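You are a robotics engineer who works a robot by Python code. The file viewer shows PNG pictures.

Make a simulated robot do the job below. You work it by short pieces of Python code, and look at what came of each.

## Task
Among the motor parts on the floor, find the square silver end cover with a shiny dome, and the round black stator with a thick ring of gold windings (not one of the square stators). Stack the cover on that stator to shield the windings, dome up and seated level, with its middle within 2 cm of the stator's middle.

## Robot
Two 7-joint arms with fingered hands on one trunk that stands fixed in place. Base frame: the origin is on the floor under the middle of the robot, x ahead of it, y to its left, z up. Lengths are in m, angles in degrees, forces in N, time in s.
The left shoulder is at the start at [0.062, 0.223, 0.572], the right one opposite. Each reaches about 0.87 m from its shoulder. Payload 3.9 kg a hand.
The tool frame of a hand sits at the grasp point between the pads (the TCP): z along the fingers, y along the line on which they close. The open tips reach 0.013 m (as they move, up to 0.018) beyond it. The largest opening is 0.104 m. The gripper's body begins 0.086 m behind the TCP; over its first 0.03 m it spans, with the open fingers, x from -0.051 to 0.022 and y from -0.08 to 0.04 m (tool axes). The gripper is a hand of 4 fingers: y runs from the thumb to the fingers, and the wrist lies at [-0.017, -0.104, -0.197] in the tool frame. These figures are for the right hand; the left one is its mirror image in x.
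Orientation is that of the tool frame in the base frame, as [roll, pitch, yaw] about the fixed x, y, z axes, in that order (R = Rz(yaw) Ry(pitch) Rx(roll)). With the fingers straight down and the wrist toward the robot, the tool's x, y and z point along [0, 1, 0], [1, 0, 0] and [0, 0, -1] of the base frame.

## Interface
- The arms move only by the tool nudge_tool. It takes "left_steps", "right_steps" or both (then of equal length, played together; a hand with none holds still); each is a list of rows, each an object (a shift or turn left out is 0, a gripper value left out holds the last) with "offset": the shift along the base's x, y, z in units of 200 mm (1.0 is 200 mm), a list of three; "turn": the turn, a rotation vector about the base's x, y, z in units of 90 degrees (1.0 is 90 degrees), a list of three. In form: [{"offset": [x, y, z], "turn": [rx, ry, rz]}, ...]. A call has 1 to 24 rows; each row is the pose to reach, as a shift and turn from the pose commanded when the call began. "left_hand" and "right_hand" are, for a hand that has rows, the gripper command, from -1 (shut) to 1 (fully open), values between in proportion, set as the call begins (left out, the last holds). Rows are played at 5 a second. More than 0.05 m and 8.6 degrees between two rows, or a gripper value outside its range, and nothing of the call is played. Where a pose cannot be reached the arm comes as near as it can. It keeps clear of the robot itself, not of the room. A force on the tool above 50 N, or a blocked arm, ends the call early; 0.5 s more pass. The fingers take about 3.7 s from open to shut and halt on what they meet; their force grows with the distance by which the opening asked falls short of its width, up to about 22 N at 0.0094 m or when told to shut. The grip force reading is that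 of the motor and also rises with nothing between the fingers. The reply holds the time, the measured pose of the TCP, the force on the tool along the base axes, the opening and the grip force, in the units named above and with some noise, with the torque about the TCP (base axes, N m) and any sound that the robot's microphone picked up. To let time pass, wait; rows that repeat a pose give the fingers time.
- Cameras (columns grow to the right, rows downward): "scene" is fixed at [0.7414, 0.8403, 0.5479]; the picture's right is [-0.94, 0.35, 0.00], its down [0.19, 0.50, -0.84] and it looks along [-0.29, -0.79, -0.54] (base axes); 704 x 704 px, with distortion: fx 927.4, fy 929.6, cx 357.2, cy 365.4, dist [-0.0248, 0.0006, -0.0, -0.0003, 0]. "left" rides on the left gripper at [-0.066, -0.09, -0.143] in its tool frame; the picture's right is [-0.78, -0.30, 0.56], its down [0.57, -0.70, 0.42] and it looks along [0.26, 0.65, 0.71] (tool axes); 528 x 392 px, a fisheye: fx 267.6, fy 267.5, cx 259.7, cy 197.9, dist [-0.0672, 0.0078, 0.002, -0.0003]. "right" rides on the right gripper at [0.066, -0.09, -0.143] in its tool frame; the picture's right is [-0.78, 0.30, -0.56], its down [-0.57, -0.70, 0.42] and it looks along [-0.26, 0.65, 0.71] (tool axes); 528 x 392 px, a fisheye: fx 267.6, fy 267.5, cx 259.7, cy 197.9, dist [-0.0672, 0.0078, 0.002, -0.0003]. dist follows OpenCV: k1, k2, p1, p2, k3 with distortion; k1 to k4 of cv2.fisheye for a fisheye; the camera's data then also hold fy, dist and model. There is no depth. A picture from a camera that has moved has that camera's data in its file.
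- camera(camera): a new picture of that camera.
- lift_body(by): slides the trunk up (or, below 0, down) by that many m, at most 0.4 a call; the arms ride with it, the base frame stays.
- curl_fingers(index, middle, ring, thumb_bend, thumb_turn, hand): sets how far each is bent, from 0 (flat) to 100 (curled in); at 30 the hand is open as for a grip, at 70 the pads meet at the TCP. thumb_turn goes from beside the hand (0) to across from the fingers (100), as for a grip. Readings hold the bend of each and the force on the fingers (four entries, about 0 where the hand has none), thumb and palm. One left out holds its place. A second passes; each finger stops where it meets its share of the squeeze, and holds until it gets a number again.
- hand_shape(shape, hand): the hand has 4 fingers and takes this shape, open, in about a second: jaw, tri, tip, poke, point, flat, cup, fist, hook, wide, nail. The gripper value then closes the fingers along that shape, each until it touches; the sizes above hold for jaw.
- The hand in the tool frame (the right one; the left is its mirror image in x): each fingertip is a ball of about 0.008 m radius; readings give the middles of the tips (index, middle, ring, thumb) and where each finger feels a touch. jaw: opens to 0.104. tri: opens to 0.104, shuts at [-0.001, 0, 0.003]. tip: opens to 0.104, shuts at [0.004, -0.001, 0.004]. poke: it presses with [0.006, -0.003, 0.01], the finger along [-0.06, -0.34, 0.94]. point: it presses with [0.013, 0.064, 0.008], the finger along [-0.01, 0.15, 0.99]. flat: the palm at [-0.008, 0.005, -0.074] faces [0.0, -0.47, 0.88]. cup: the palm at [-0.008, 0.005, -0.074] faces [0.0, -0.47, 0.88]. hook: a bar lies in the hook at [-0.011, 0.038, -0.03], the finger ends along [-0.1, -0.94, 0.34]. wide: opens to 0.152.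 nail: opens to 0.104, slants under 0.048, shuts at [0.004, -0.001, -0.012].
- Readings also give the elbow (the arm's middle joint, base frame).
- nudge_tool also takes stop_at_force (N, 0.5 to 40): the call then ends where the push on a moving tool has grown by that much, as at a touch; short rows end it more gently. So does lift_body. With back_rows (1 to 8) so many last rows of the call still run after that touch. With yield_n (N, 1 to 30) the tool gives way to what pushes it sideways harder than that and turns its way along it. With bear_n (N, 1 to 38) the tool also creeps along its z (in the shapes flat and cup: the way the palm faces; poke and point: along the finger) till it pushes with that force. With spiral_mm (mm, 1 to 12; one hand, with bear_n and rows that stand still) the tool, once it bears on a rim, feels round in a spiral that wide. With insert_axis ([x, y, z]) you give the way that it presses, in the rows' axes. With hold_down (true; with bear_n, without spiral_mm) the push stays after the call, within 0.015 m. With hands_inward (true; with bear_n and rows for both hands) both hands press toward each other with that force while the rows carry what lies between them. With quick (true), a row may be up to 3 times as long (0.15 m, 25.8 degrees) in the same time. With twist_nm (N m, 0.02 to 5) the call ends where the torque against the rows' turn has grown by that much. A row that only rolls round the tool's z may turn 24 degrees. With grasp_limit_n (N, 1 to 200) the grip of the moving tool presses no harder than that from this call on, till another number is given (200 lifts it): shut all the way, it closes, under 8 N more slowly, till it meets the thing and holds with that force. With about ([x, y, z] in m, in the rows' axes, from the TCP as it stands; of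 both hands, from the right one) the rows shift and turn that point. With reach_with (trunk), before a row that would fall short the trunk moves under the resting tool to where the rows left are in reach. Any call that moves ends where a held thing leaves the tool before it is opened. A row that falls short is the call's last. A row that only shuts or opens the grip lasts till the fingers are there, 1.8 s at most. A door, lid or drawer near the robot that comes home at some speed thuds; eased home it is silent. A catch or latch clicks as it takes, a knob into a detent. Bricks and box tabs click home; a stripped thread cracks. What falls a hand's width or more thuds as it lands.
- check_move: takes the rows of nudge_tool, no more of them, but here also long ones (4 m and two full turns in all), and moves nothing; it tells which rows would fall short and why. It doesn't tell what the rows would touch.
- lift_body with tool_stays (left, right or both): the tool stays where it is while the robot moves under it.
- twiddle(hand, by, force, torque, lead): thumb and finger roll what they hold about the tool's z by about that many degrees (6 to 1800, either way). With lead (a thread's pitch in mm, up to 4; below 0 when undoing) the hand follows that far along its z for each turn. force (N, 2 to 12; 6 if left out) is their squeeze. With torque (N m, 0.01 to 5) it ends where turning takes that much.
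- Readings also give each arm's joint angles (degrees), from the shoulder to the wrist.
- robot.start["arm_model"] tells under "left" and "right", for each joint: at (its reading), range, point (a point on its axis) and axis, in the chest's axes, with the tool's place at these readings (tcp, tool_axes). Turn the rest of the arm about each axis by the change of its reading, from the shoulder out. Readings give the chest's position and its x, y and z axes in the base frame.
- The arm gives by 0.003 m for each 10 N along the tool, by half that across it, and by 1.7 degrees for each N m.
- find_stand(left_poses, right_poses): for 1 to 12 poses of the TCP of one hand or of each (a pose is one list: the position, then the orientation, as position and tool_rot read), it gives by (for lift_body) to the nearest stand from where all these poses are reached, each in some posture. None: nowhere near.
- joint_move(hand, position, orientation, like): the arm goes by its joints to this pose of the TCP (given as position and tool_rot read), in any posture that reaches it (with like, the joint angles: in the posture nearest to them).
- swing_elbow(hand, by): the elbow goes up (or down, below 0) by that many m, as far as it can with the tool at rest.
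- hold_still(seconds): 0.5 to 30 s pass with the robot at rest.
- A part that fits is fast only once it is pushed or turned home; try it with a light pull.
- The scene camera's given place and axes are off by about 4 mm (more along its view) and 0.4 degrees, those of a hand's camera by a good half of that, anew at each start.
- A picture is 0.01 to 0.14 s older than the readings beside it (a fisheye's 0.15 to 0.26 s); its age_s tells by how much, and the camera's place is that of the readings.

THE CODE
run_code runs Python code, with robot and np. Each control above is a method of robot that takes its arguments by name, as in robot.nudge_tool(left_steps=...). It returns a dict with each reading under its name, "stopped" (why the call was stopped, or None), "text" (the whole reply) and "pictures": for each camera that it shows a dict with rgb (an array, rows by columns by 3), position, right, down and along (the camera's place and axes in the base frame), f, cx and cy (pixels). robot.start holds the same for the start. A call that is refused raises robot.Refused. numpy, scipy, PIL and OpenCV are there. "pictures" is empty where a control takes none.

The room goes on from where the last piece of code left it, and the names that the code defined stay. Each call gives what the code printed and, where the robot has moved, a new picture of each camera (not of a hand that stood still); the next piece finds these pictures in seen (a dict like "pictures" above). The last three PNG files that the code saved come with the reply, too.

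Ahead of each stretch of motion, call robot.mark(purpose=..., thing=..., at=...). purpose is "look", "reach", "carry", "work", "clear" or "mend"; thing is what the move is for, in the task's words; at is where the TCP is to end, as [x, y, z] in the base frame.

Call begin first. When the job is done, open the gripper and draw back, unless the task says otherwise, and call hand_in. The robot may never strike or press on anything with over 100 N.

Request:
begin()

```text
The code runs in /workdir/runs/start0.
time: 0.0
left_position: [0.419, 0.4369, 0.2792]
left_tool_rot: [179.9, -0.1, 90.0]
left_contact_force: [0.4, -0.1, -1.1]
left_torque: [0.01, 0.01, -0.01]
left_opening: 0.1037
left_finger_force: 0.0
left_shape: jaw
left_bend: [30.0, 30.0, 30.0, 30.0, 98.0]
left_finger forces: [0.1, 0.1, 0.0, 0.0, 0.0, 0.0]
left_fingertips: [[-0.0126, 0.0594, 0.0037], [0.0115, 0.06, 0.0042], [0.0344, 0.0596, 0.0009], [0.0, -0.0598, 0.0011]]
left_joint angles: [-23.4, 39.9, 20.9, 131.5, 44.5, -74.3, 7.2]
left_elbow: [-0.0176, 0.4115, 0.3681]
right_position: [0.6067, 0.0005, 0.2302]
right_tool_rot: [179.9, 0.0, 90.0]
right_contact_force: [0.3, 0.0, 0.3]
right_torque: [0.03, -0.01, 0.0]
right_opening: 0.1038
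right_finger_force: 0.0
right_shape: jaw
right_bend: [30.0, 30.0, 30.0, 30.0, 98.0]
right_finger forces: [0.1, 0.0, 0.1, 0.1, 0.0, 0.0]
right_fingertips: [[0.0127, 0.0585, 0.0031], [-0.0105, 0.0608, 0.0037], [-0.0346, 0.0591, -0.0003], [-0.0003, -0.0598, 0.0007]]
right_joint angles: [72.0, 37.5, -77.0, 84.1, -134.8, 64.2, -107.8]
right_elbow: [0.3576, -0.3168, 0.5303]
trunk travel left (down, up): [-0.024, 0.916]
chest position: [-0.0005, -0.0001, 0.5703]
chest axes: [[1.0, 0.0004, -0.0001], [-0.0004, 1.0, -0.0001], [0.0001, 0.0001, 1.0]]
at 0 s; pictures: scene, right, left
```

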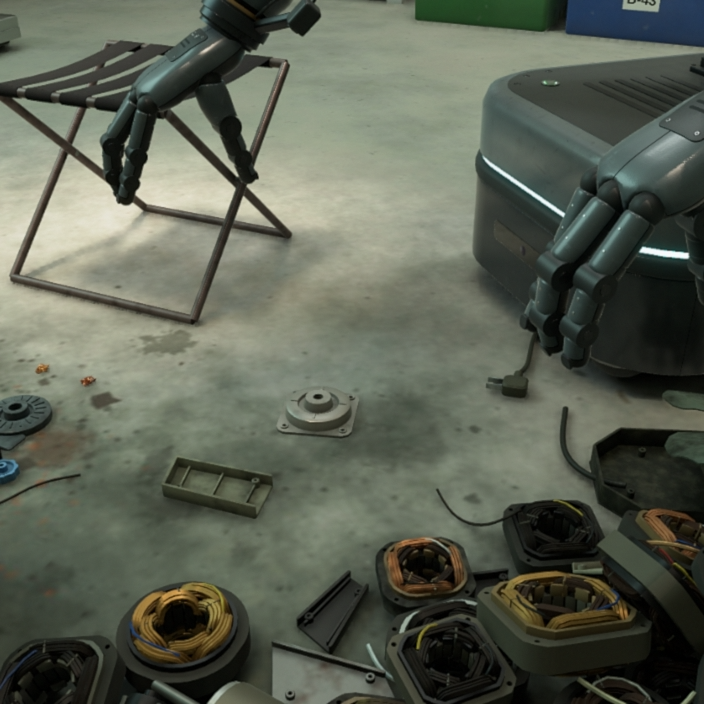

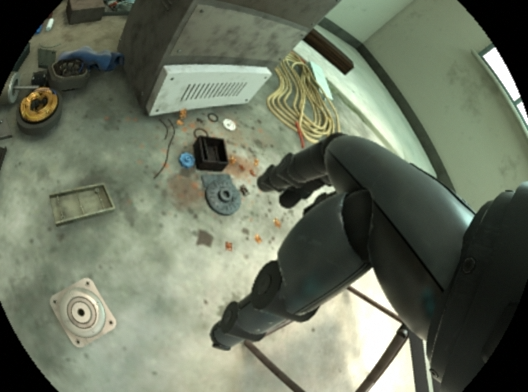

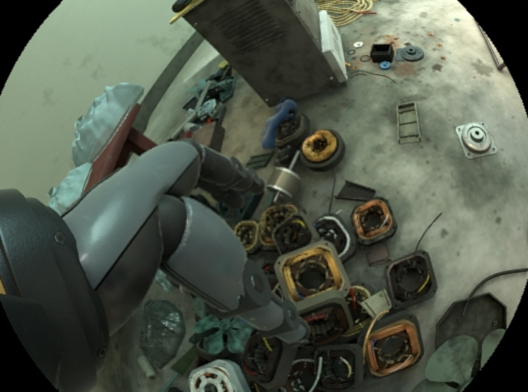

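```python
import cv2, json
from PIL import Image
S=robot.start
print(S.keys())
for k,p in S['pictures'].items():
    print(k,{a:(b if a!='rgb' else b.shape) for a,b in p.items()})
print(json.dumps(S['arm_model']))
P0=S['pictures']
def crop(p,box,scale,name):
    im=Image.fromarray(p['rgb'] if isinstance(p,dict) else p).crop(box)
    im=im.resize((int(im.width*scale),int(im.height*scale)),Image.BICUBIC); im.save(name); return im
crop(P0['scene'],(260,365,380,455),8,'a.png')
crop(P0['scene'],(90,560,280,704),5,'b.png')
crop(P0['right'],(35,265,135,365),8,'c.png')
```

```text
dict_keys(['stopped', 'text', 'time', 'left_position', 'left_tool_rot', 'left_contact_force', 'left_torque', 'left_opening', 'left_finger_force', 'left_shape', 'left_bend', 'left_finger forces', 'left_fingertips', 'left_joint angles', 'left_elbow', 'right_position', 'right_tool_rot', 'right_contact_force', 'right_torque', 'right_opening', 'right_finger_force', 'right_shape', 'right_bend', 'right_finger forces', 'right_fingertips', 'right_joint angles', 'right_elbow', 'trunk travel left (down, up)', 'chest position', 'chest axes', 'pictures', 'arm_model'])
scene {'position': array([0.7414, 0.8403, 0.5479]), 'right': array([-0.9376,  0.3478,  0.    ]), 'down': array([ 0.1872,  0.5047, -0.8427]), 'along': array([-0.2931, -0.7901, -0.5383]), 'f': 927.4, 'cx': 357.2, 'cy': 365.4, 'fy': 929.6, 'dist': array([-0.0248,  0.0006, -0.    , -0.0003,  0.    ]), 'model': 'radial', 'age_s': 0.039, 'rgb': (704, 704, 3)}
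right {'position': array([0.5161, 0.0673, 0.3745]), 'right': array([ 0.2978, -0.7757,  0.5565]), 'down': array([-0.7003, -0.5737, -0.4249]), 'along': array([ 0.6489, -0.2632, -0.714 ]), 'f': 267.6, 'cx': 259.7, 'cy': 197.9, 'fy': 267.5, 'dist': array([-0.0672,  0.0078,  0.002 , -0.0003]), 'model': 'fisheye', 'age_s': 0.229, 'rgb': (392, 528, 3)}
left {'position': array([0.3281, 0.3711, 0.423 ]), 'right': array([-0.2973, -0.775 , -0.5577]), 'down': array([-0.7012,  0.5737, -0.4233]), 'along': array([ 0.648 ,  0.2652, -0.714 ]), 'f': 267.6, 'cx': 259.7, 'cy': 197.9, 'fy': 267.5, 'dist': array([-0.0672,  0.0078,  0.002 , -0.0003]), 'model': 'fisheye', 'age_s': 0.216, 'rgb': (392, 528, 3)}
{"left": {"at": [-23.36, 39.94, 20.87, 131.51, 44.46, -74.32, 7.24], "range": [[-66.0, 170.0], [-23.0, 147.0], [-147.0, 147.0], [2.0, 144.0], [-164.0, 164.0], [-115.0, 115.0], [-172.0, 172.0]], "point": [[0.0699, 0.1535, 0.0001], [0.0618, 0.2225, 0.0017], [0.0301, 0.2763, -0.0585], [-0.0167, 0.4132, -0.2031], [0.0941, 0.4214, -0.1822], [0.3148, 0.4542, -0.0944], [0.3479, 0.4543, -0.1383]], "axis": [[0.0, -0.9553, -0.2956], [0.9181, 0.1172, -0.3787], [0.3655, -0.6198, 0.6944], [0.1838, -0.6833, -0.7066], [-0.9256, 0.1217, -0.3585], [-0.1006, -0.9919, -0.077], [-0.6016, -0.001, 0.7988]], "slides": [false, false, false, false, false, false, false], "tcp": [0.4192, 0.4377, -0.291], "tool_axes": [[0.0, 1.0, 0.0012], [1.0, 0.0, -0.0003], [-0.0003, 0.0012, -1.0]]}, "right": {"at": [72.03, 37.52, -76.96, 84.06, -134.77, 64.19, -107.82], "range": [[-66.0, 170.0], [-23.0, 147.0], [-147.0, 147.0], [2.0, 144.0], [-164.0, 164.0], [-115.0, 115.0], [-172.0, 172.0]], "point": [[0.0699, -0.1536, 0.0001], [0.0895, -0.2189, 0.0136], [0.1668, -0.2551, -0.0014], [0.3591, -0.3126, -0.0415], [0.4368, -0.2343, -0.0659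], [0.5017, -0.0168, -0.1433], [0.5348, -0.0168, -0.1872]], "axis": [[0.0, -0.9554, 0.2954], [-0.3084, -0.281, -0.9088], [0.892, -0.4174, -0.1736], [0.2258, 0.0787, 0.971], [0.4818, 0.8573, -0.1816], [-0.7602, 0.3058, -0.5733], [0.6022, 0.0003, -0.7984]], "slides": [false, false, false, false, false, false, false], "tcp": [0.6062, 0.0001, -0.3398], "tool_axes": [[-0.0004, 1.0, 0.0001], [1.0, 0.0004, 0.0005], [0.0005, 0.0001, -1.0]]}}
at 0 s; pictures: a.png, b.png, c.png
```

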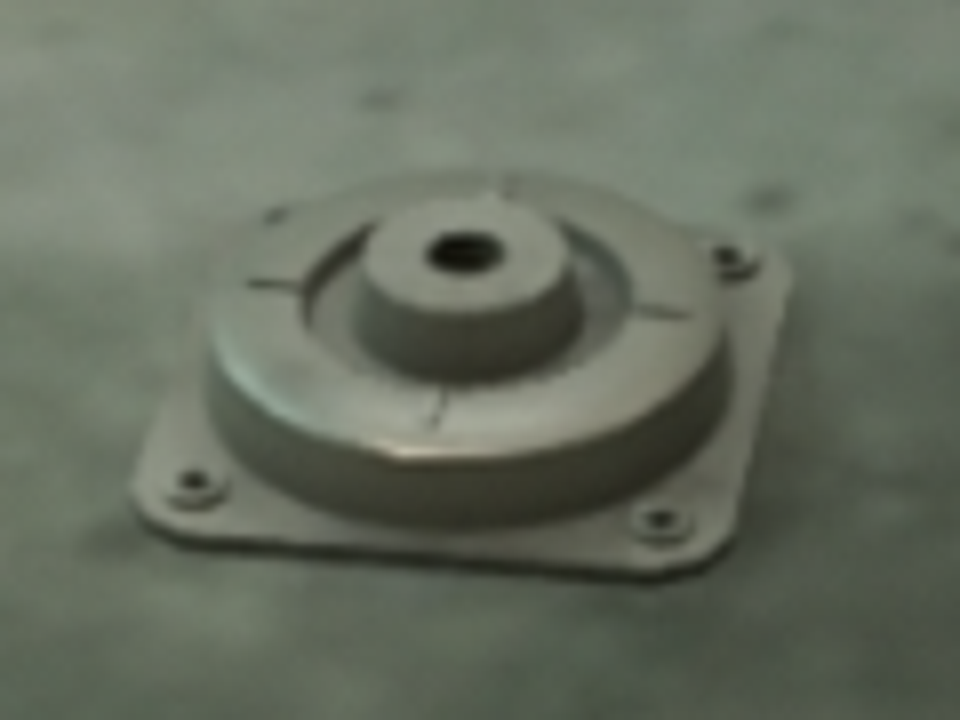

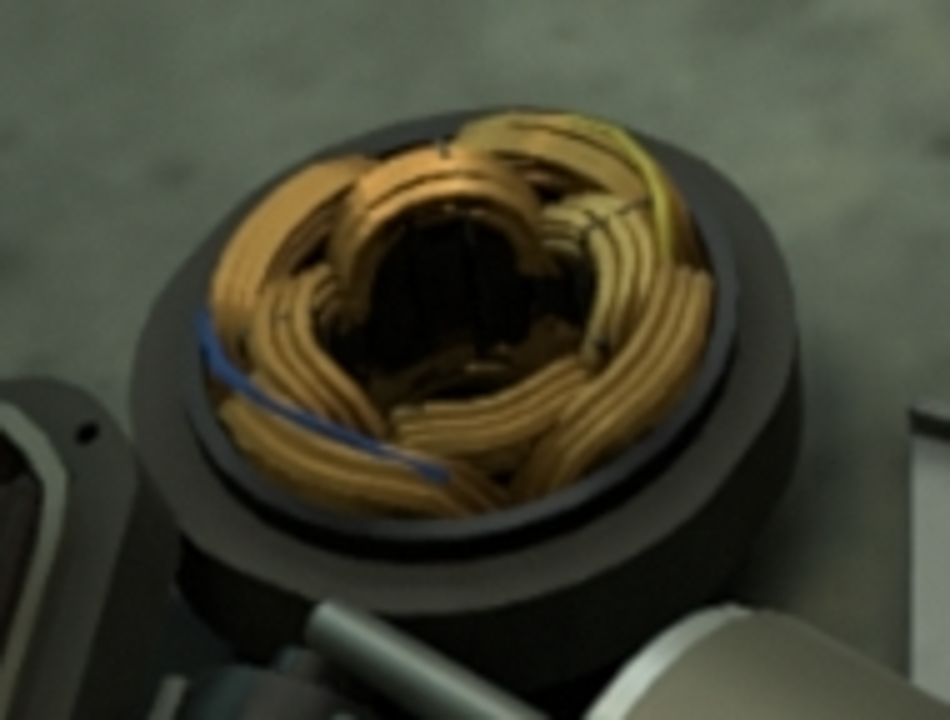

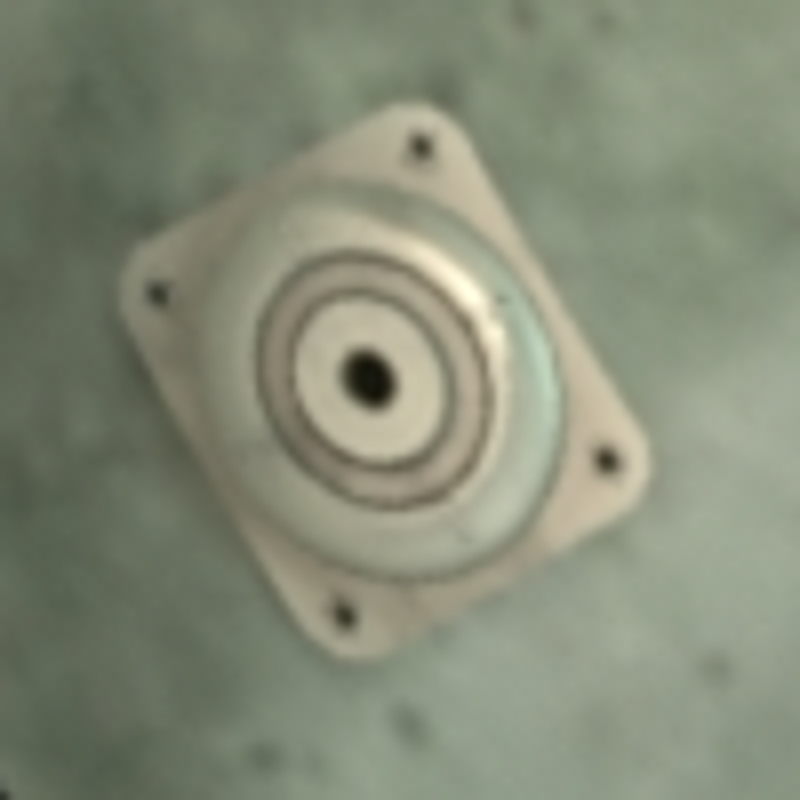

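```python
def K(p): return np.array([[p['f'],0,p['cx']],[0,p['fy'],p['cy']],[0,0,1.]])
def Rm(p): return np.array([p['right'],p['down'],p['along']])
def ray(p,uv):
    pts=np.array(uv,float).reshape(-1,1,2)
    if p['model']=='fisheye': n=cv2.fisheye.undistortPoints(pts,K(p),np.array(p['dist'],float))
    else: n=cv2.undistortPoints(pts,K(p),np.array(p['dist'],float))
    n=n.reshape(2); d=Rm(p).T@np.array([n[0],n[1],1.]); return d/np.linalg.norm(d)
def onz(p,uv,z):
    d=ray(p,uv); o=np.array(p['position']); return o+d*(z-o[2])/d[2]
def proj(p,X):
    X=np.array(X,float).reshape(-1,3); Xc=(X-np.array(p['position']))@Rm(p).T
    if p['model']=='fisheye': uv,_=cv2.fisheye.projectPoints(Xc.reshape(-1,1,3),np.zeros(3),np.zeros(3),K(p),np.array(p['dist'],float))
    else: uv,_=cv2.projectPoints(Xc,np.zeros(3),np.zeros(3),K(p),np.array(p['dist'],float))
    return uv.reshape(-1,2)
def tri(obs):
    A=np.zeros((3,3));b=np.zeros(3)
    for p,uv in obs:
        d=ray(p,uv);M=np.eye(3)-np.outer(d,d);A+=M;b+=M@np.array(p['position'])
    X=np.linalg.solve(A,b)
    return X,[round(float(np.linalg.norm(np.cross(X-np.array(p['position']),ray(p,uv)))),4) for p,uv in obs]
def un(box,s,xy): return (box[0]+(xy[0]+.5)/s-.5, box[1]+(xy[1]+.5)/s-.5)
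def avg(cam,n=8):
    ps=[robot.camera(camera=cam)['pictures'][cam] for i in range(n)]
    q=dict(ps[0]); q['rgb']=np.mean([p['rgb'].astype(float) for p in ps],0).round().astype(np.uint8)
    for k in ['position','right','down','along']: q[k]=np.mean([p[k] for p in ps],0)
    return q
A0={c:avg(c) for c in ['scene','left','right']}
for c in A0: print(c,A0[c]['position'],A0[c]['along'])
crop(A0['left'],(445,105,515,175),12,'a.png')
crop(A0['left'],(255,100,385,220),7,'b.png')
crop(A0['right'],(0,45,110,155),8,'c.png')
```

```text
scene [0.7414 0.8403 0.5479] [-0.2931 -0.7901 -0.5383]
left [0.3281 0.3711 0.423 ] [ 0.648   0.2652 -0.714 ]
right [0.5161 0.0673 0.3745] [ 0.6489 -0.2632 -0.714 ]
at 0 s; pictures: a.png, b.png, c.png
```

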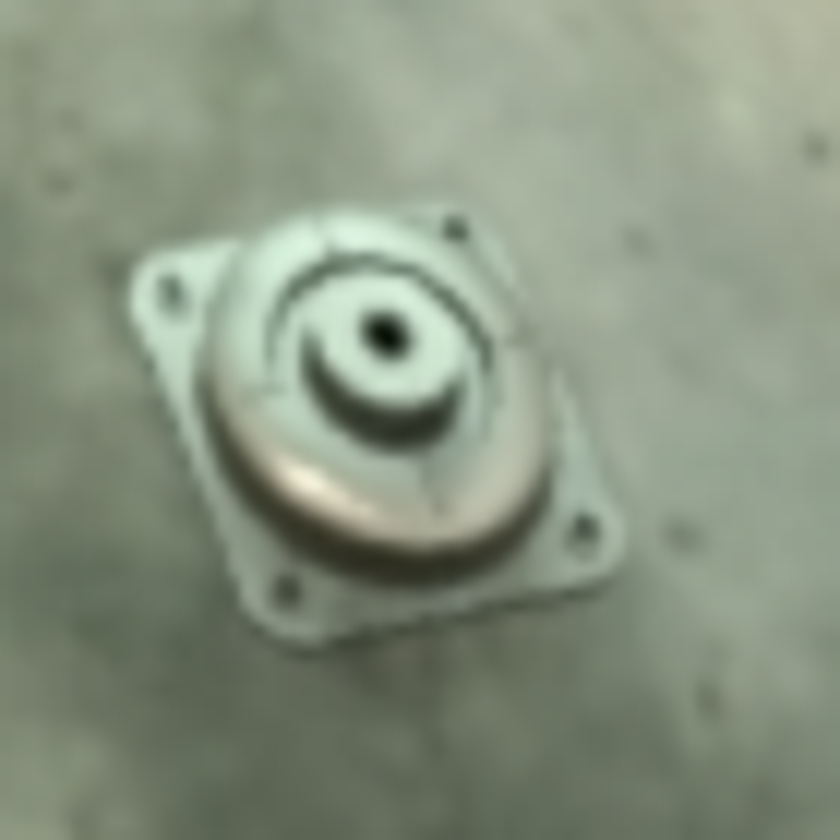

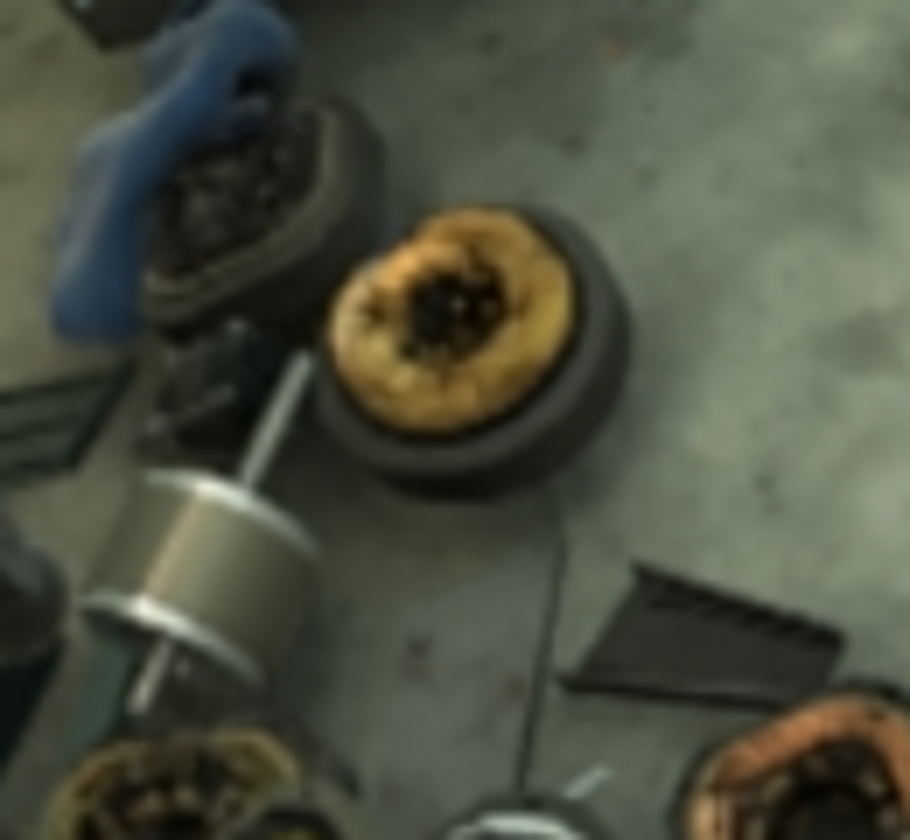

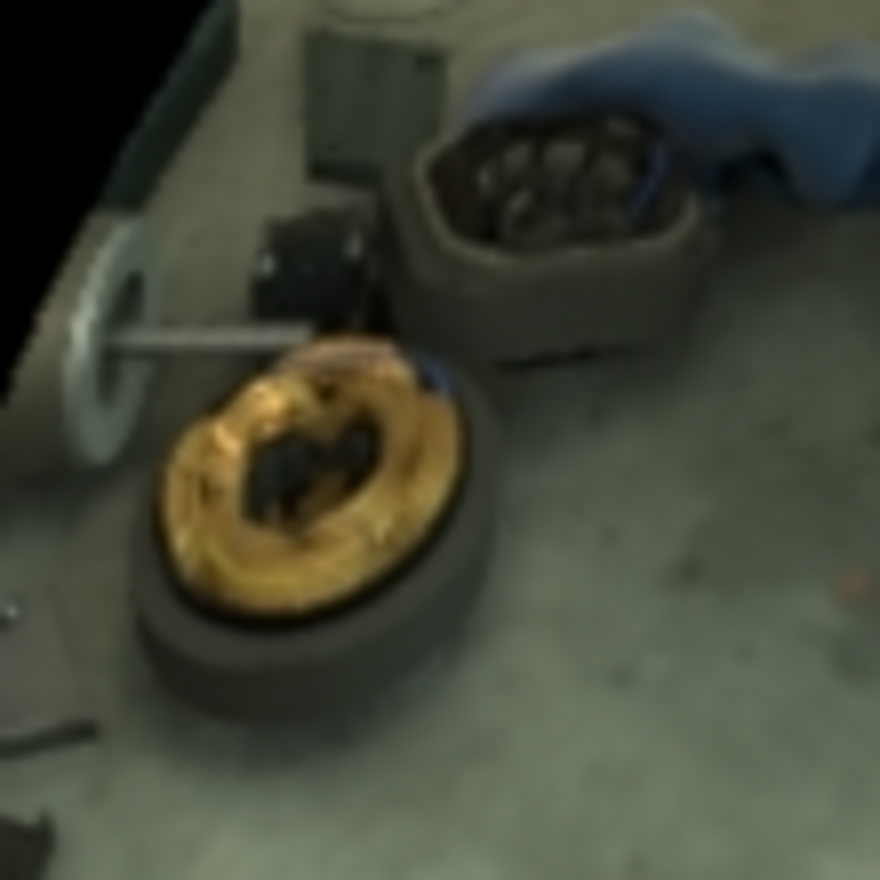

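```python
sc,le,ri=A0['scene'],A0['left'],A0['right']
us=lambda xy:un((260,365),8,xy); ur=lambda xy:un((35,265),8,xy); ul=lambda xy:un((445,105),12,xy)
print('top hole',tri([(sc,us((465,252))),(ri,ur((369,379))),(le,ul((385,335)))]))
for n,p,u,L in [('s',sc,us,[(194,481),(661,519),(729,257),(277,213)]),('r',ri,ur,[(420,147),(158,293),(344,614),(607,460)]),('l',le,ul,[(172,293),(289,592),(583,530),(455,230)])]:
    for xy in L: print(n,xy,onz(p,u(xy),0.005).round(4))
us2=lambda xy:un((90,560),5,xy); ur2=lambda xy:un((0,45),8,xy); ul2=lambda xy:un((255,100),7,xy)
print('stator',tri([(sc,us2((460,310))),(ri,ur2((310,475))),(le,ul2((452,320)))]))
```

```text
top hole (array([0.50824783, 0.09320933, 0.0163068 ]), [0.004, 0.0017, 0.0051])
s (194, 481) [0.5516 0.1201 0.005 ]
s (661, 519) [0.5001 0.1476 0.005 ]
s (729, 257) [0.4729 0.0973 0.005 ]
s (277, 213) [0.5247 0.0673 0.005 ]
r (420, 147) [0.5482 0.107  0.005 ]
r (158, 293) [0.4957 0.1345 0.005 ]
r (344, 614) [0.4676 0.0822 0.005 ]
r (607, 460) [0.5203 0.0542 0.005 ]
l (172, 293) [0.547  0.1037 0.005 ]
l (289, 592) [0.4952 0.1311 0.005 ]
l (583, 530) [0.4675 0.0795 0.005 ]
l (455, 230) [0.5199 0.0506 0.005 ]
stator (array([0.6988739 , 0.35989037, 0.03514829]), [0.0029, 0.003, 0.0043])
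at 0 s; pictures: none, as the robot has not moved
```

```python
from scipy.spatial.transform import Rotation as Rot
def toolR(r,h): return Rot.from_euler('xyz',r[h+'_tool_rot'],degrees=True).as_matrix()
def tips(r,h): return np.array(r[h+'_position'])+np.array(r[h+'_fingertips'])@toolR(r,h).T
from PIL import ImageDraw
def overlay(p,box,s,name,curves=(),pts=(),gain=1.0):
    rgb=np.clip(255*(p['rgb']/255.)**(1/gain),0,255).astype(np.uint8)
    im=Image.fromarray(rgb).crop(box); im=im.resize((int(im.width*s),int(im.height*s)),Image.BICUBIC); d=ImageDraw.Draw(im)
    f=lambda uv:[((u-box[0]+.5)*s-.5,(v-box[1]+.5)*s-.5) for u,v in uv]
    for c,col in curves: d.line(f(proj(p,c)),fill=col,width=1)
    for X,col in pts:
        for u,v in f(proj(p,X)): d.ellipse([u-3,v-3,u+3,v+3],outline=col)
    im.save(name); return im
def ball(p,c,r):
    d=np.array(c)-p['position']; d/=np.linalg.norm(d); a=np.cross(d,[0,0,1.]);a/=np.linalg.norm(a);b=np.cross(d,a)
    t=np.linspace(0,2*np.pi,40)[:,None]; return c+r*(np.cos(t)*a+np.sin(t)*b)
overlay(sc,(80,110,280,230),5,'a.png',[(ball(sc,c,0.008),'red') for c in tips(S,'right')],gain=1.6)
overlay(sc,(500,240,704,400),5,'b.png',[(ball(sc,c,0.008),'red') for c in tips(S,'left')],gain=1.6)
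overlay(le,(130,120,380,392),4,'c.png',[(ball(le,c,0.008),'red') for c in tips(S,'left')],gain=1.6)
```

```text
at 0 s; pictures: a.png, b.png, c.png
```

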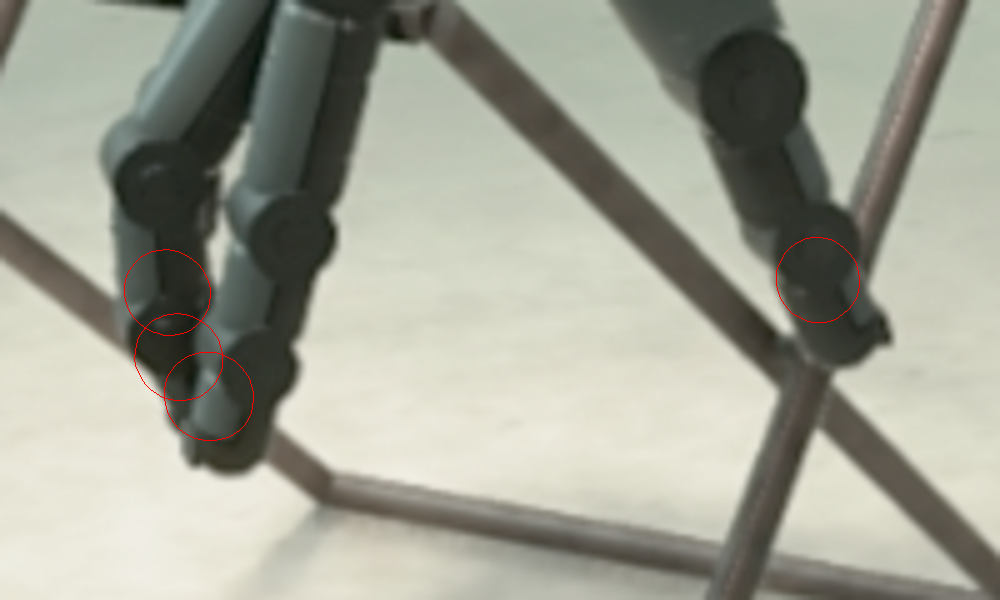

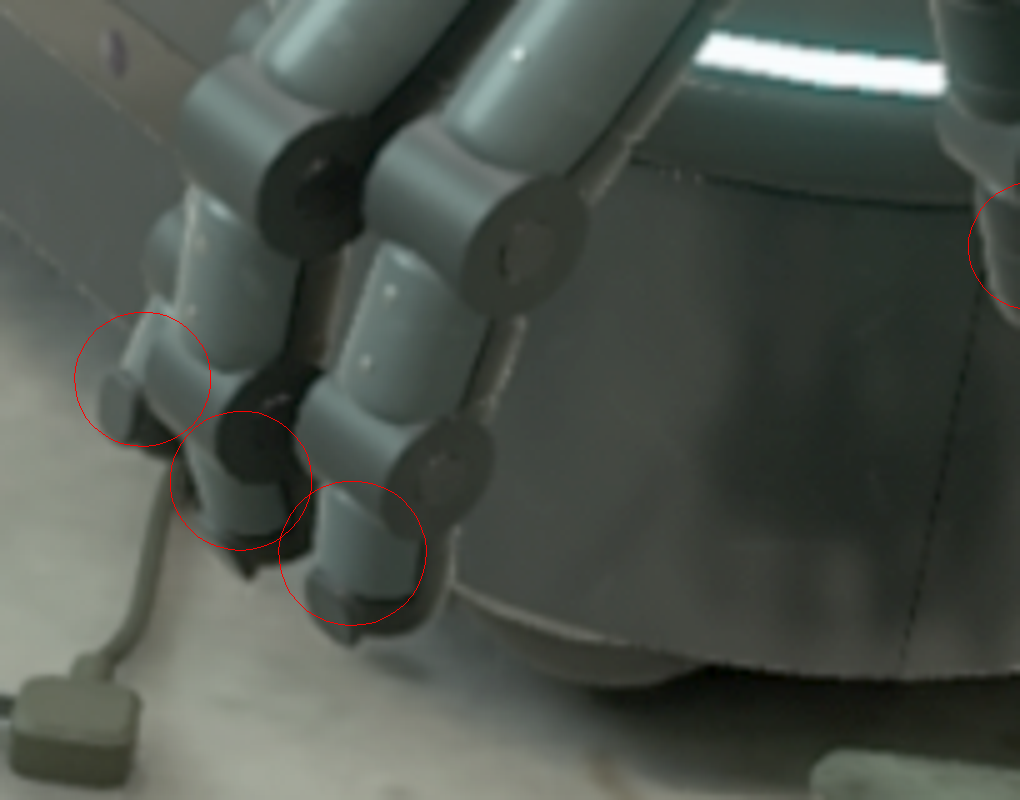

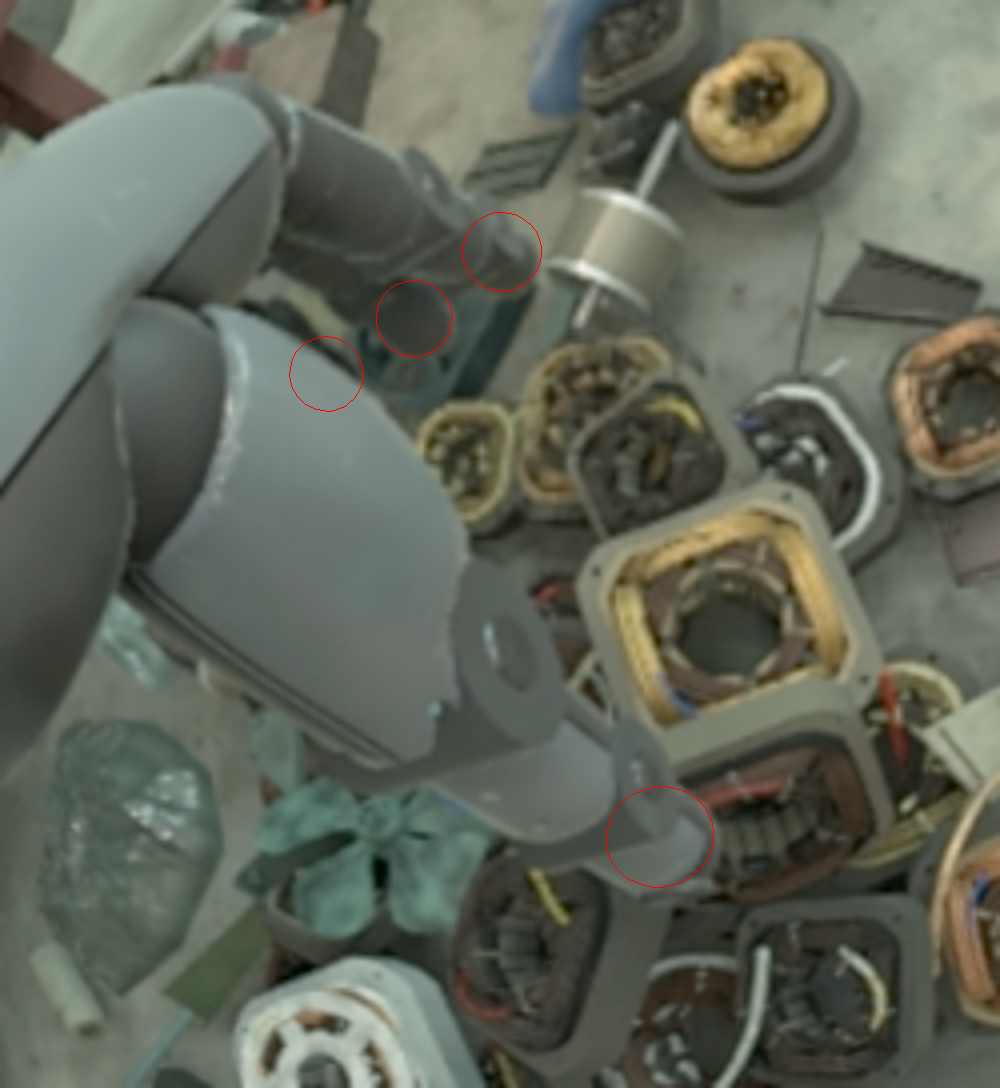

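```python
overlay(sc,(0,320,320,540),3.5,'a.png',gain=1.4)
overlay(ri,(30,130,300,270),4,'b.png',gain=1.2)
overlay(le,(330,20,500,220),5,'c.png',gain=1.2)
```

```text
at 0 s; pictures: a.png, b.png, c.png
```

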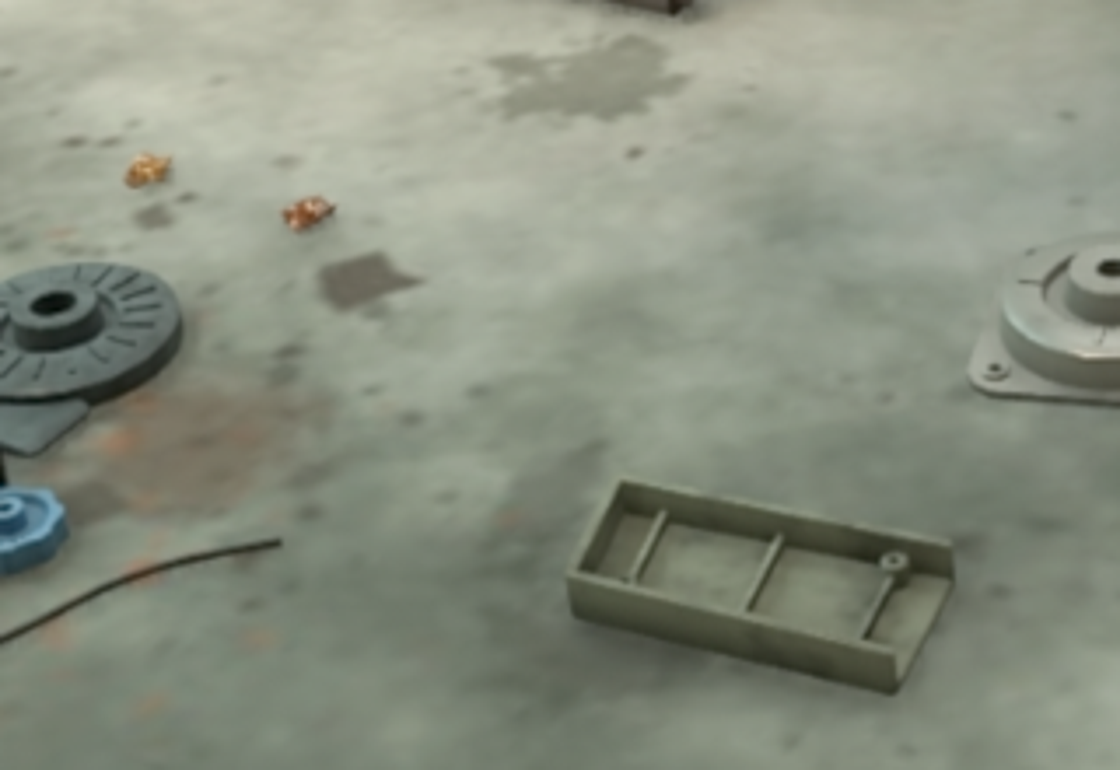

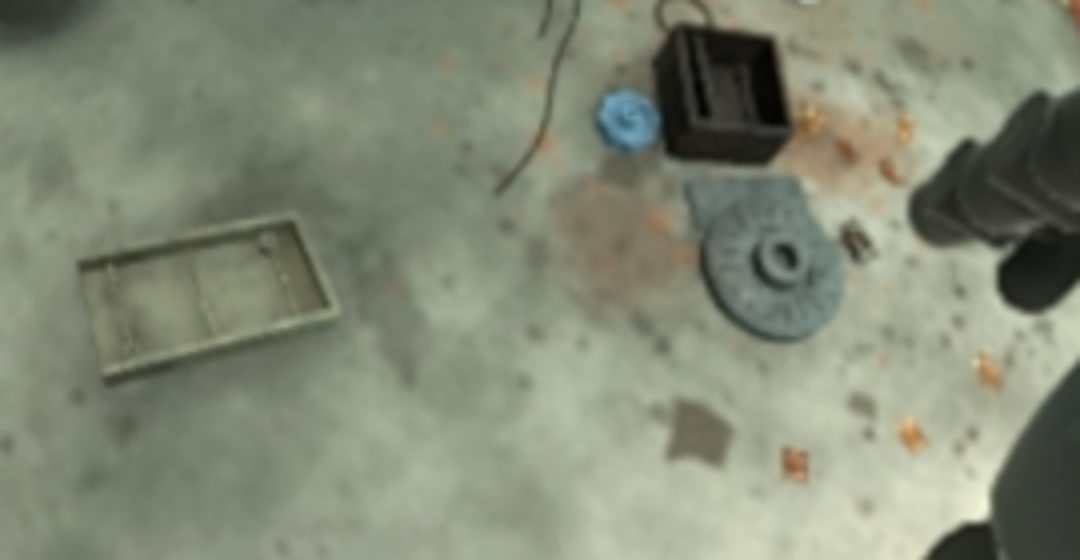

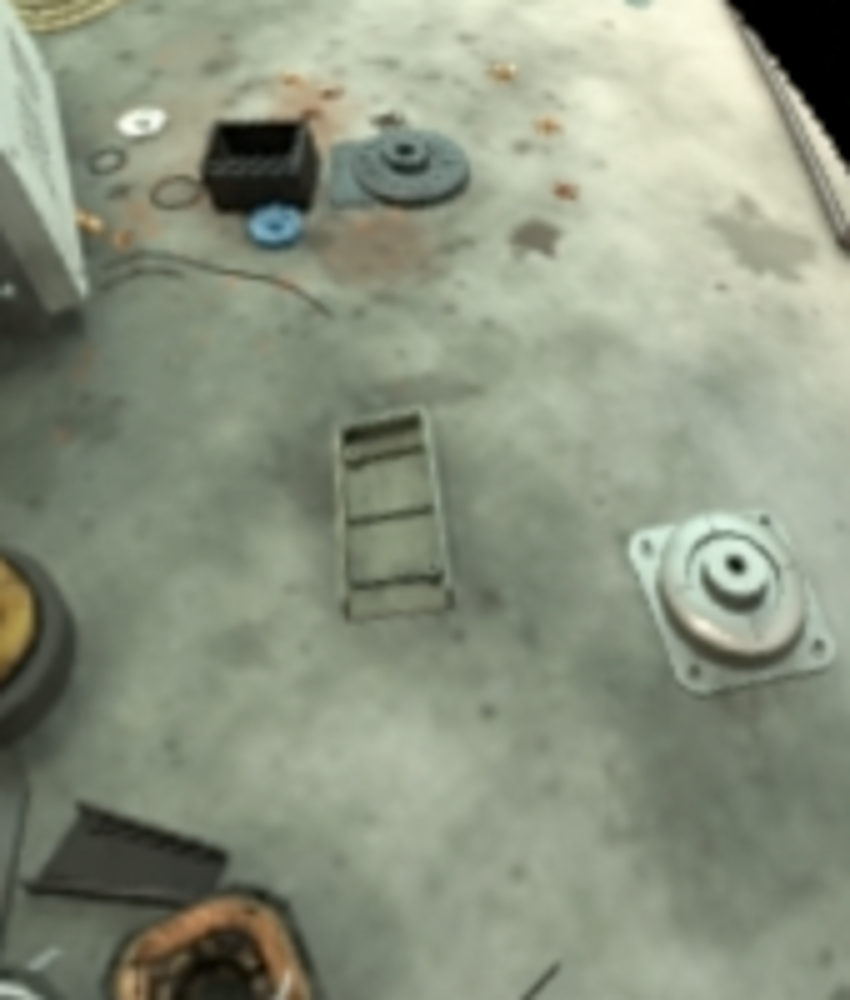

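```python
from scipy.optimize import least_squares
a=lambda xy:un((0,320),3.5,xy); b=lambda xy:un((30,130),4,xy); c=lambda xy:un((330,20),5,xy)
F={ # name: (obs, zprior, sig)
'top':({'scene':us((465,252)),'right':ur((369,379)),'left':ul((385,335))},0.025,0.05),
'h1':({'scene':us((194,481)),'right':ur((420,147)),'left':ul((172,293))},0.004,0.002),
'h2':({'scene':us((661,519)),'right':ur((158,293)),'left':ul((289,592))},0.004,0.002),
'h3':({'scene':us((729,257)),'right':ur((344,614)),'left':ul((583,530))},0.004,0.002),
'h4':({'right':ur((607,460)),'left':ul((455,230))},0.004,0.002),
'stain':({'scene':a((362,281)),'right':b((699,435)),'left':c((537,238))},0.0,0.0005),
'cu1':({'scene':a((308,213)),'right':b((795,465)),'left':c((566,190))},0.003,0.002),
'cu2':({'scene':a((148,170)),'right':b((911,434)),'left':c((547,126))},0.003,0.002),
'wire':({'scene':a((282,542)),'right':b((497,193)),'left':c((331,316))},0.0015,0.001),
'disc':({'scene':a((52,304)),'right':b((784,256)),'left':c((405,150))},0.02,0.05),
'tr1':({'scene':a((622,482)),'right':b((338,314)),'left':c((423,410))},0.015,0.05),
'tr2':({'scene':a((570,574)),'right':b((294,217)),'left':c((339,426))},0.015,0.05),
'spot':({'scene':a((634,152)),'left':c((722,287))},0.0,0.0005),
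'or':({'scene':a((143,572)),'right':b((541,142)),'left':c((286,282))},0.0,0.0005),
}
tl,trr=tips(S,'left'),tips(S,'right')
known=[('scene',trr[0],un((80,110),5,(229,432)),1.2),('scene',trr[3],un((80,110),5,(838,325)),1.2),
('scene',tl[2],un((500,240),5,(381,568)),2),('scene',tl[1],un((500,240),5,(262,500)),2.5),
('left',tl[0],un((130,120),4,(500,255)),1.2),('left',tl[1],un((130,120),4,(414,322)),1.2),('left',tl[3],un((130,120),4,(660,843)),2)]
cams=['scene','left','right']
def adj(p,v):
    q=dict(p); R=Rot.from_rotvec(v[3:]).as_matrix(); q['position']=np.array(p['position'])+v[:3]
    for k in ['right','down','along']: q[k]=R@np.array(p[k])
    return q
names=list(F)
x0=np.r_[np.zeros(18),np.concatenate([tri([(A0[k],uv) for k,uv in F[n][0].items()])[0] for n in names])]
def res(x):
    C={k:adj(A0[k],x[6*i:6*i+6]) for i,k in enumerate(cams)}; r=[]
    for i,k in enumerate(cams):
        s=1 if k=='scene' else .6
        r+=list(x[6*i:6*i+3]/(0.0035*s))+list(x[6*i+3:6*i+6]/(np.radians(.3)*s))
    for j,n in enumerate(names):
        X=x[18+3*j:21+3*j]
        for k,uv in F[n][0].items(): r+=list((proj(C[k],X)[0]-uv)/0.4)
        r.append((X[2]-F[n][1])/F[n][2])
    for k,X,uv,s in known: r+=list((proj(C[k],X)[0]-uv)/s)
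    return np.array(r)
sol=least_squares(res,x0,x_scale=0.001); x=sol.x
print(sol.cost,len(sol.fun))
for i,k in enumerate(cams): print(k,x[6*i:6*i+3].round(4),np.degrees(x[6*i+3:6*i+6]).round(2))
PT={n:x[18+3*j:21+3*j] for j,n in enumerate(names)}
for n in names: print(n,PT[n].round(4))
CV={k:x[6*i:6*i+6] for i,k in enumerate(cams)}
C={k:adj(A0[k],CV[k]) for k in cams}
print(sol.fun[-14:].round(1))
print('stator',tri([(C['scene'],us2((460,310))),(C['right'],ur2((310,475))),(C['left'],ul2((452,320)))]))
```

```text
18.30022868327963 126
scene [ 0.0012  0.0004 -0.0033] [-0.74  0.    0.04]
left [ 0.0015 -0.0004 -0.0012] [ 0.07 -0.12  0.27]
right [ 0.0026 -0.0017 -0.0044] [ 0.01 -0.02 -0.17]
top [0.5109 0.0925 0.0219]
h1 [0.5509 0.1047 0.0044]
h2 [0.4988 0.1323 0.0041]
h3 [0.471  0.0805 0.0042]
h4 [0.5231 0.0526 0.005 ]
stain [ 7.151e-01 -1.200e-02 -2.000e-04]
cu1 [ 0.7262 -0.0529  0.0022]
cu2 [ 0.7711 -0.0957  0.0027]
wire [0.7515 0.1099 0.0013]
disc [ 0.8018 -0.0057  0.0162]
tr1 [0.6627 0.1298 0.012 ]
tr2 [0.6826 0.1657 0.0134]
spot [ 6.238e-01 -5.610e-02 -1.000e-04]
or [7.874e-01 1.084e-01 1.000e-04]
[-0.3  1.4 -0.6 -0.3 -0.3  0.8  0.2  0.4  0.8 -0.3  0.3 -0.3  0.   0.4]
stator (array([0.700357  , 0.35692004, 0.03640143]), [0.0007, 0.0001, 0.0008])
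at 0 s; pictures: none, as the robot has not moved
```

```python
def circ(c,r,z,n=60):
    t=np.linspace(0,2*np.pi,n); return np.c_[c[0]+r*np.cos(t),c[1]+r*np.sin(t),np.full(n,z)]
def sq(c,h,z,ang):
    t=np.radians(ang+45+90*np.arange(5)); P=np.c_[c[0]+h*2**.5*np.cos(t),c[1]+h*2**.5*np.sin(t),np.full(5,z)]
    return np.concatenate([np.linspace(P[i],P[i+1],8) for i in range(4)])
cc=np.array([0.511,0.0925]); ang=np.degrees(np.arctan2(*(PT['h1']-PT['h2']+PT['h4']-PT['h3'])[[1,0]])); print(ang)
cur=[(sq(cc,0.0365,0.0025,ang),'red'),(circ(cc,0.033,0.0025),'yellow'),(circ(cc,0.0325,0.012),'cyan'),(circ(cc,0.0205,0.016),'magenta'),(circ(cc,0.0128,0.022),'lime')]
overlay(C['scene'],(260,365,380,455),8,'a.png',cur,gain=1.3)
overlay(C['right'],(35,265,135,365),8,'b.png',cur)
st=np.array([0.7004,0.357])
cur2=[(circ(st,0.051,0.028),'red'),(circ(st,0.051,0.008),'yellow'),(circ(st,0.041,0.035),'cyan'),(circ(st,0.03,0.042),'lime')]
overlay(C['scene'],(90,560,280,704),5,'c.png',cur2,gain=1.8)
```

```text
-28.024417061234953
at 0 s; pictures: a.png, b.png, c.png
```

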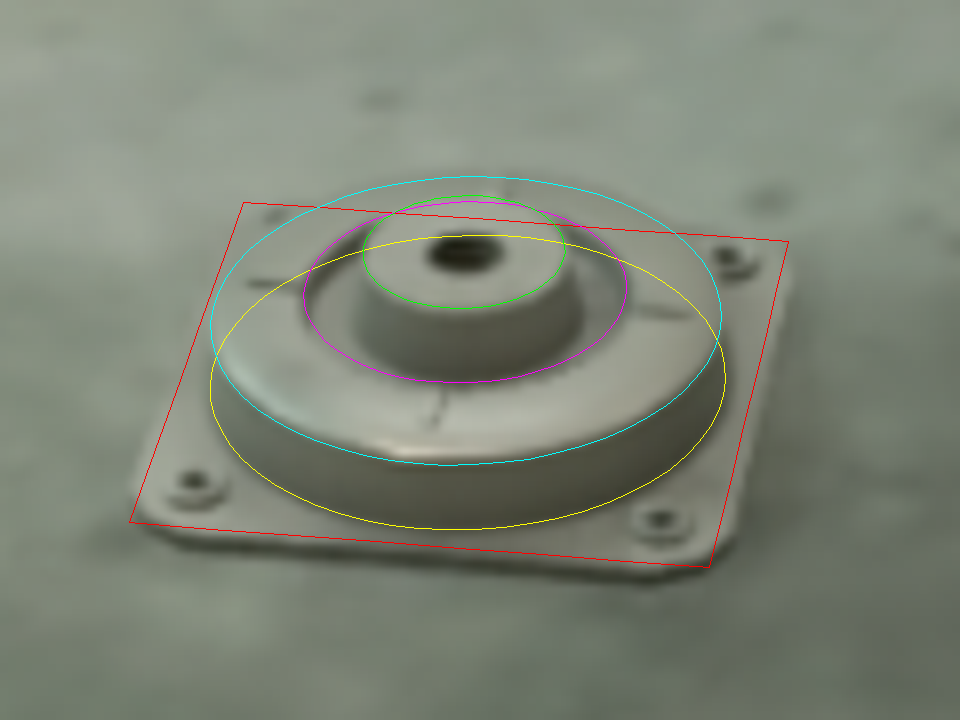

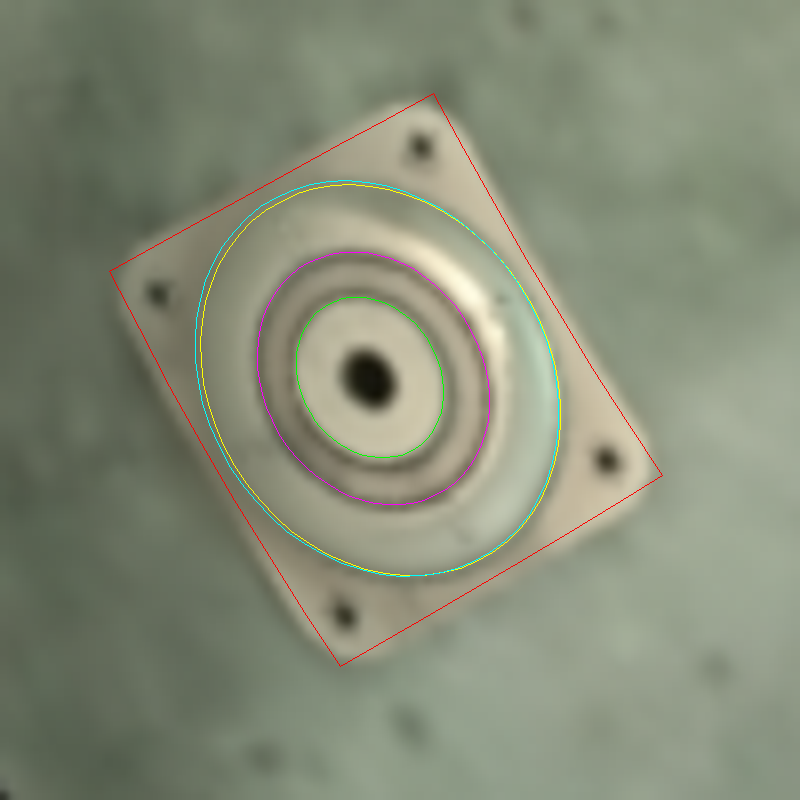

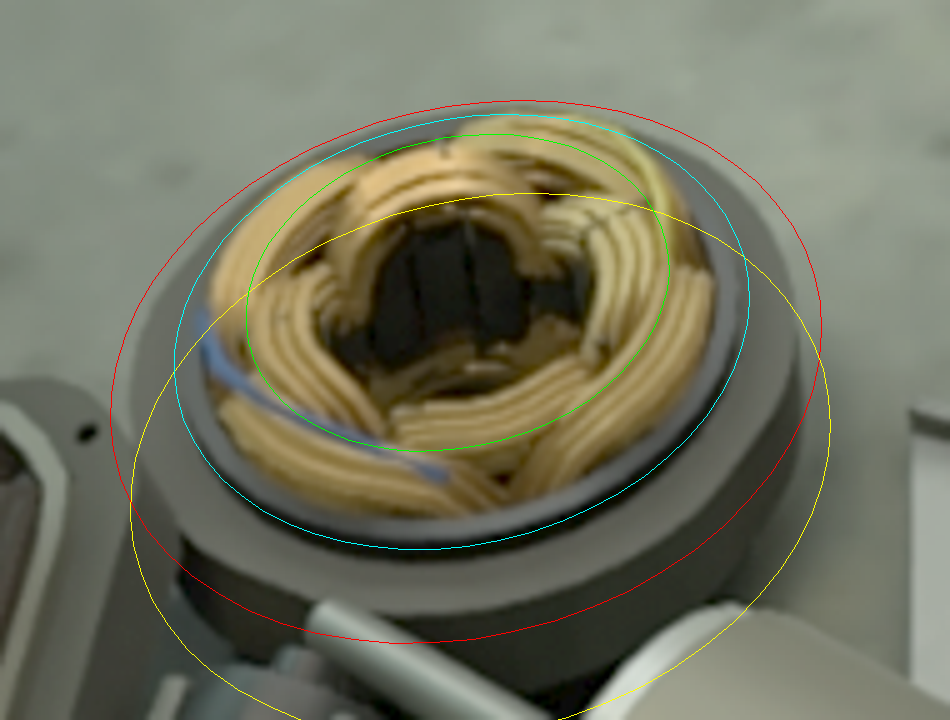

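```python
cur2=[(circ(st,0.048,0.030),'red'),(circ(st,0.039,0.035),'cyan'),(circ(st,0.03,0.041),'lime')]
overlay(C['scene'],(0,540,300,704),3.5,'a.png',cur2,gain=1.8)
overlay(C['left'],(255,100,385,220),7,'b.png',cur2,gain=1.5)
overlay(C['right'],(0,45,110,155),8,'c.png',cur2,gain=1.5)
print('nbr',tri([(C['right'],ur2((560,180))),(C['left'],ul2((225,195))),(C['scene'],(48,683))]))
print('shaft',tri([(C['right'],ur2((312,335))),(C['left'],ul2((305,357))),(C['scene'],us2((318,622)))]))
p0=np.array(S['left_position'])
def row(d,rv): return {'offset':[float(v) for v in np.array(d)/0.2],'turn':[float(v) for v in np.array(rv)/90.]}
for yawp in (-28,-10,10):
    r=robot.check_move(left_steps=[row([0.511,0.0925,0.06]-p0,[0,0,-28]),row([0.511,0.0925,0.019]-p0,[0,0,-28]),row([0.511,0.0925,0.08]-p0,[0,0,-28]),row([0.70,0.357,0.10]-p0,[0,0,yawp]),row([0.70,0.357,0.055]-p0,[0,0,yawp])])
    print(yawp,r['text'])
```

```text
nbr (array([0.79651228, 0.38682153, 0.0436736 ]), [0.0025, 0.0028, 0.0017])
shaft (array([0.72907273, 0.39945542, 0.03099213]), [0.0005, 0.0005, 0.0003])
-28 left hand would fall short: row 5 (row 5: the arm is stretched; short by 0.02 m and 0.0 degrees; no clear posture reaches the last pose from here; with reach_with the robot looks for a place from which the rows are in reach)
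left fingertips at the last pose, as now bent (base frame): [[0.747, 0.32, 0.052], [0.758, 0.339, 0.051], [0.77, 0.361, 0.055], [0.647, 0.386, 0.054]]
-10 every row is in reach
left fingertips at the last pose, as now bent (base frame): [[0.756, 0.336, 0.052], [0.761, 0.358, 0.051], [0.765, 0.382, 0.055], [0.641, 0.368, 0.054]]
10 every row is in reach
left fingertips at the last pose, as now bent (base frame): [[0.76, 0.356, 0.052], [0.757, 0.379, 0.051], [0.753, 0.403, 0.055], [0.641, 0.347, 0.054]]
at 0 s; pictures: scene, a.png, b.png, c.png
```

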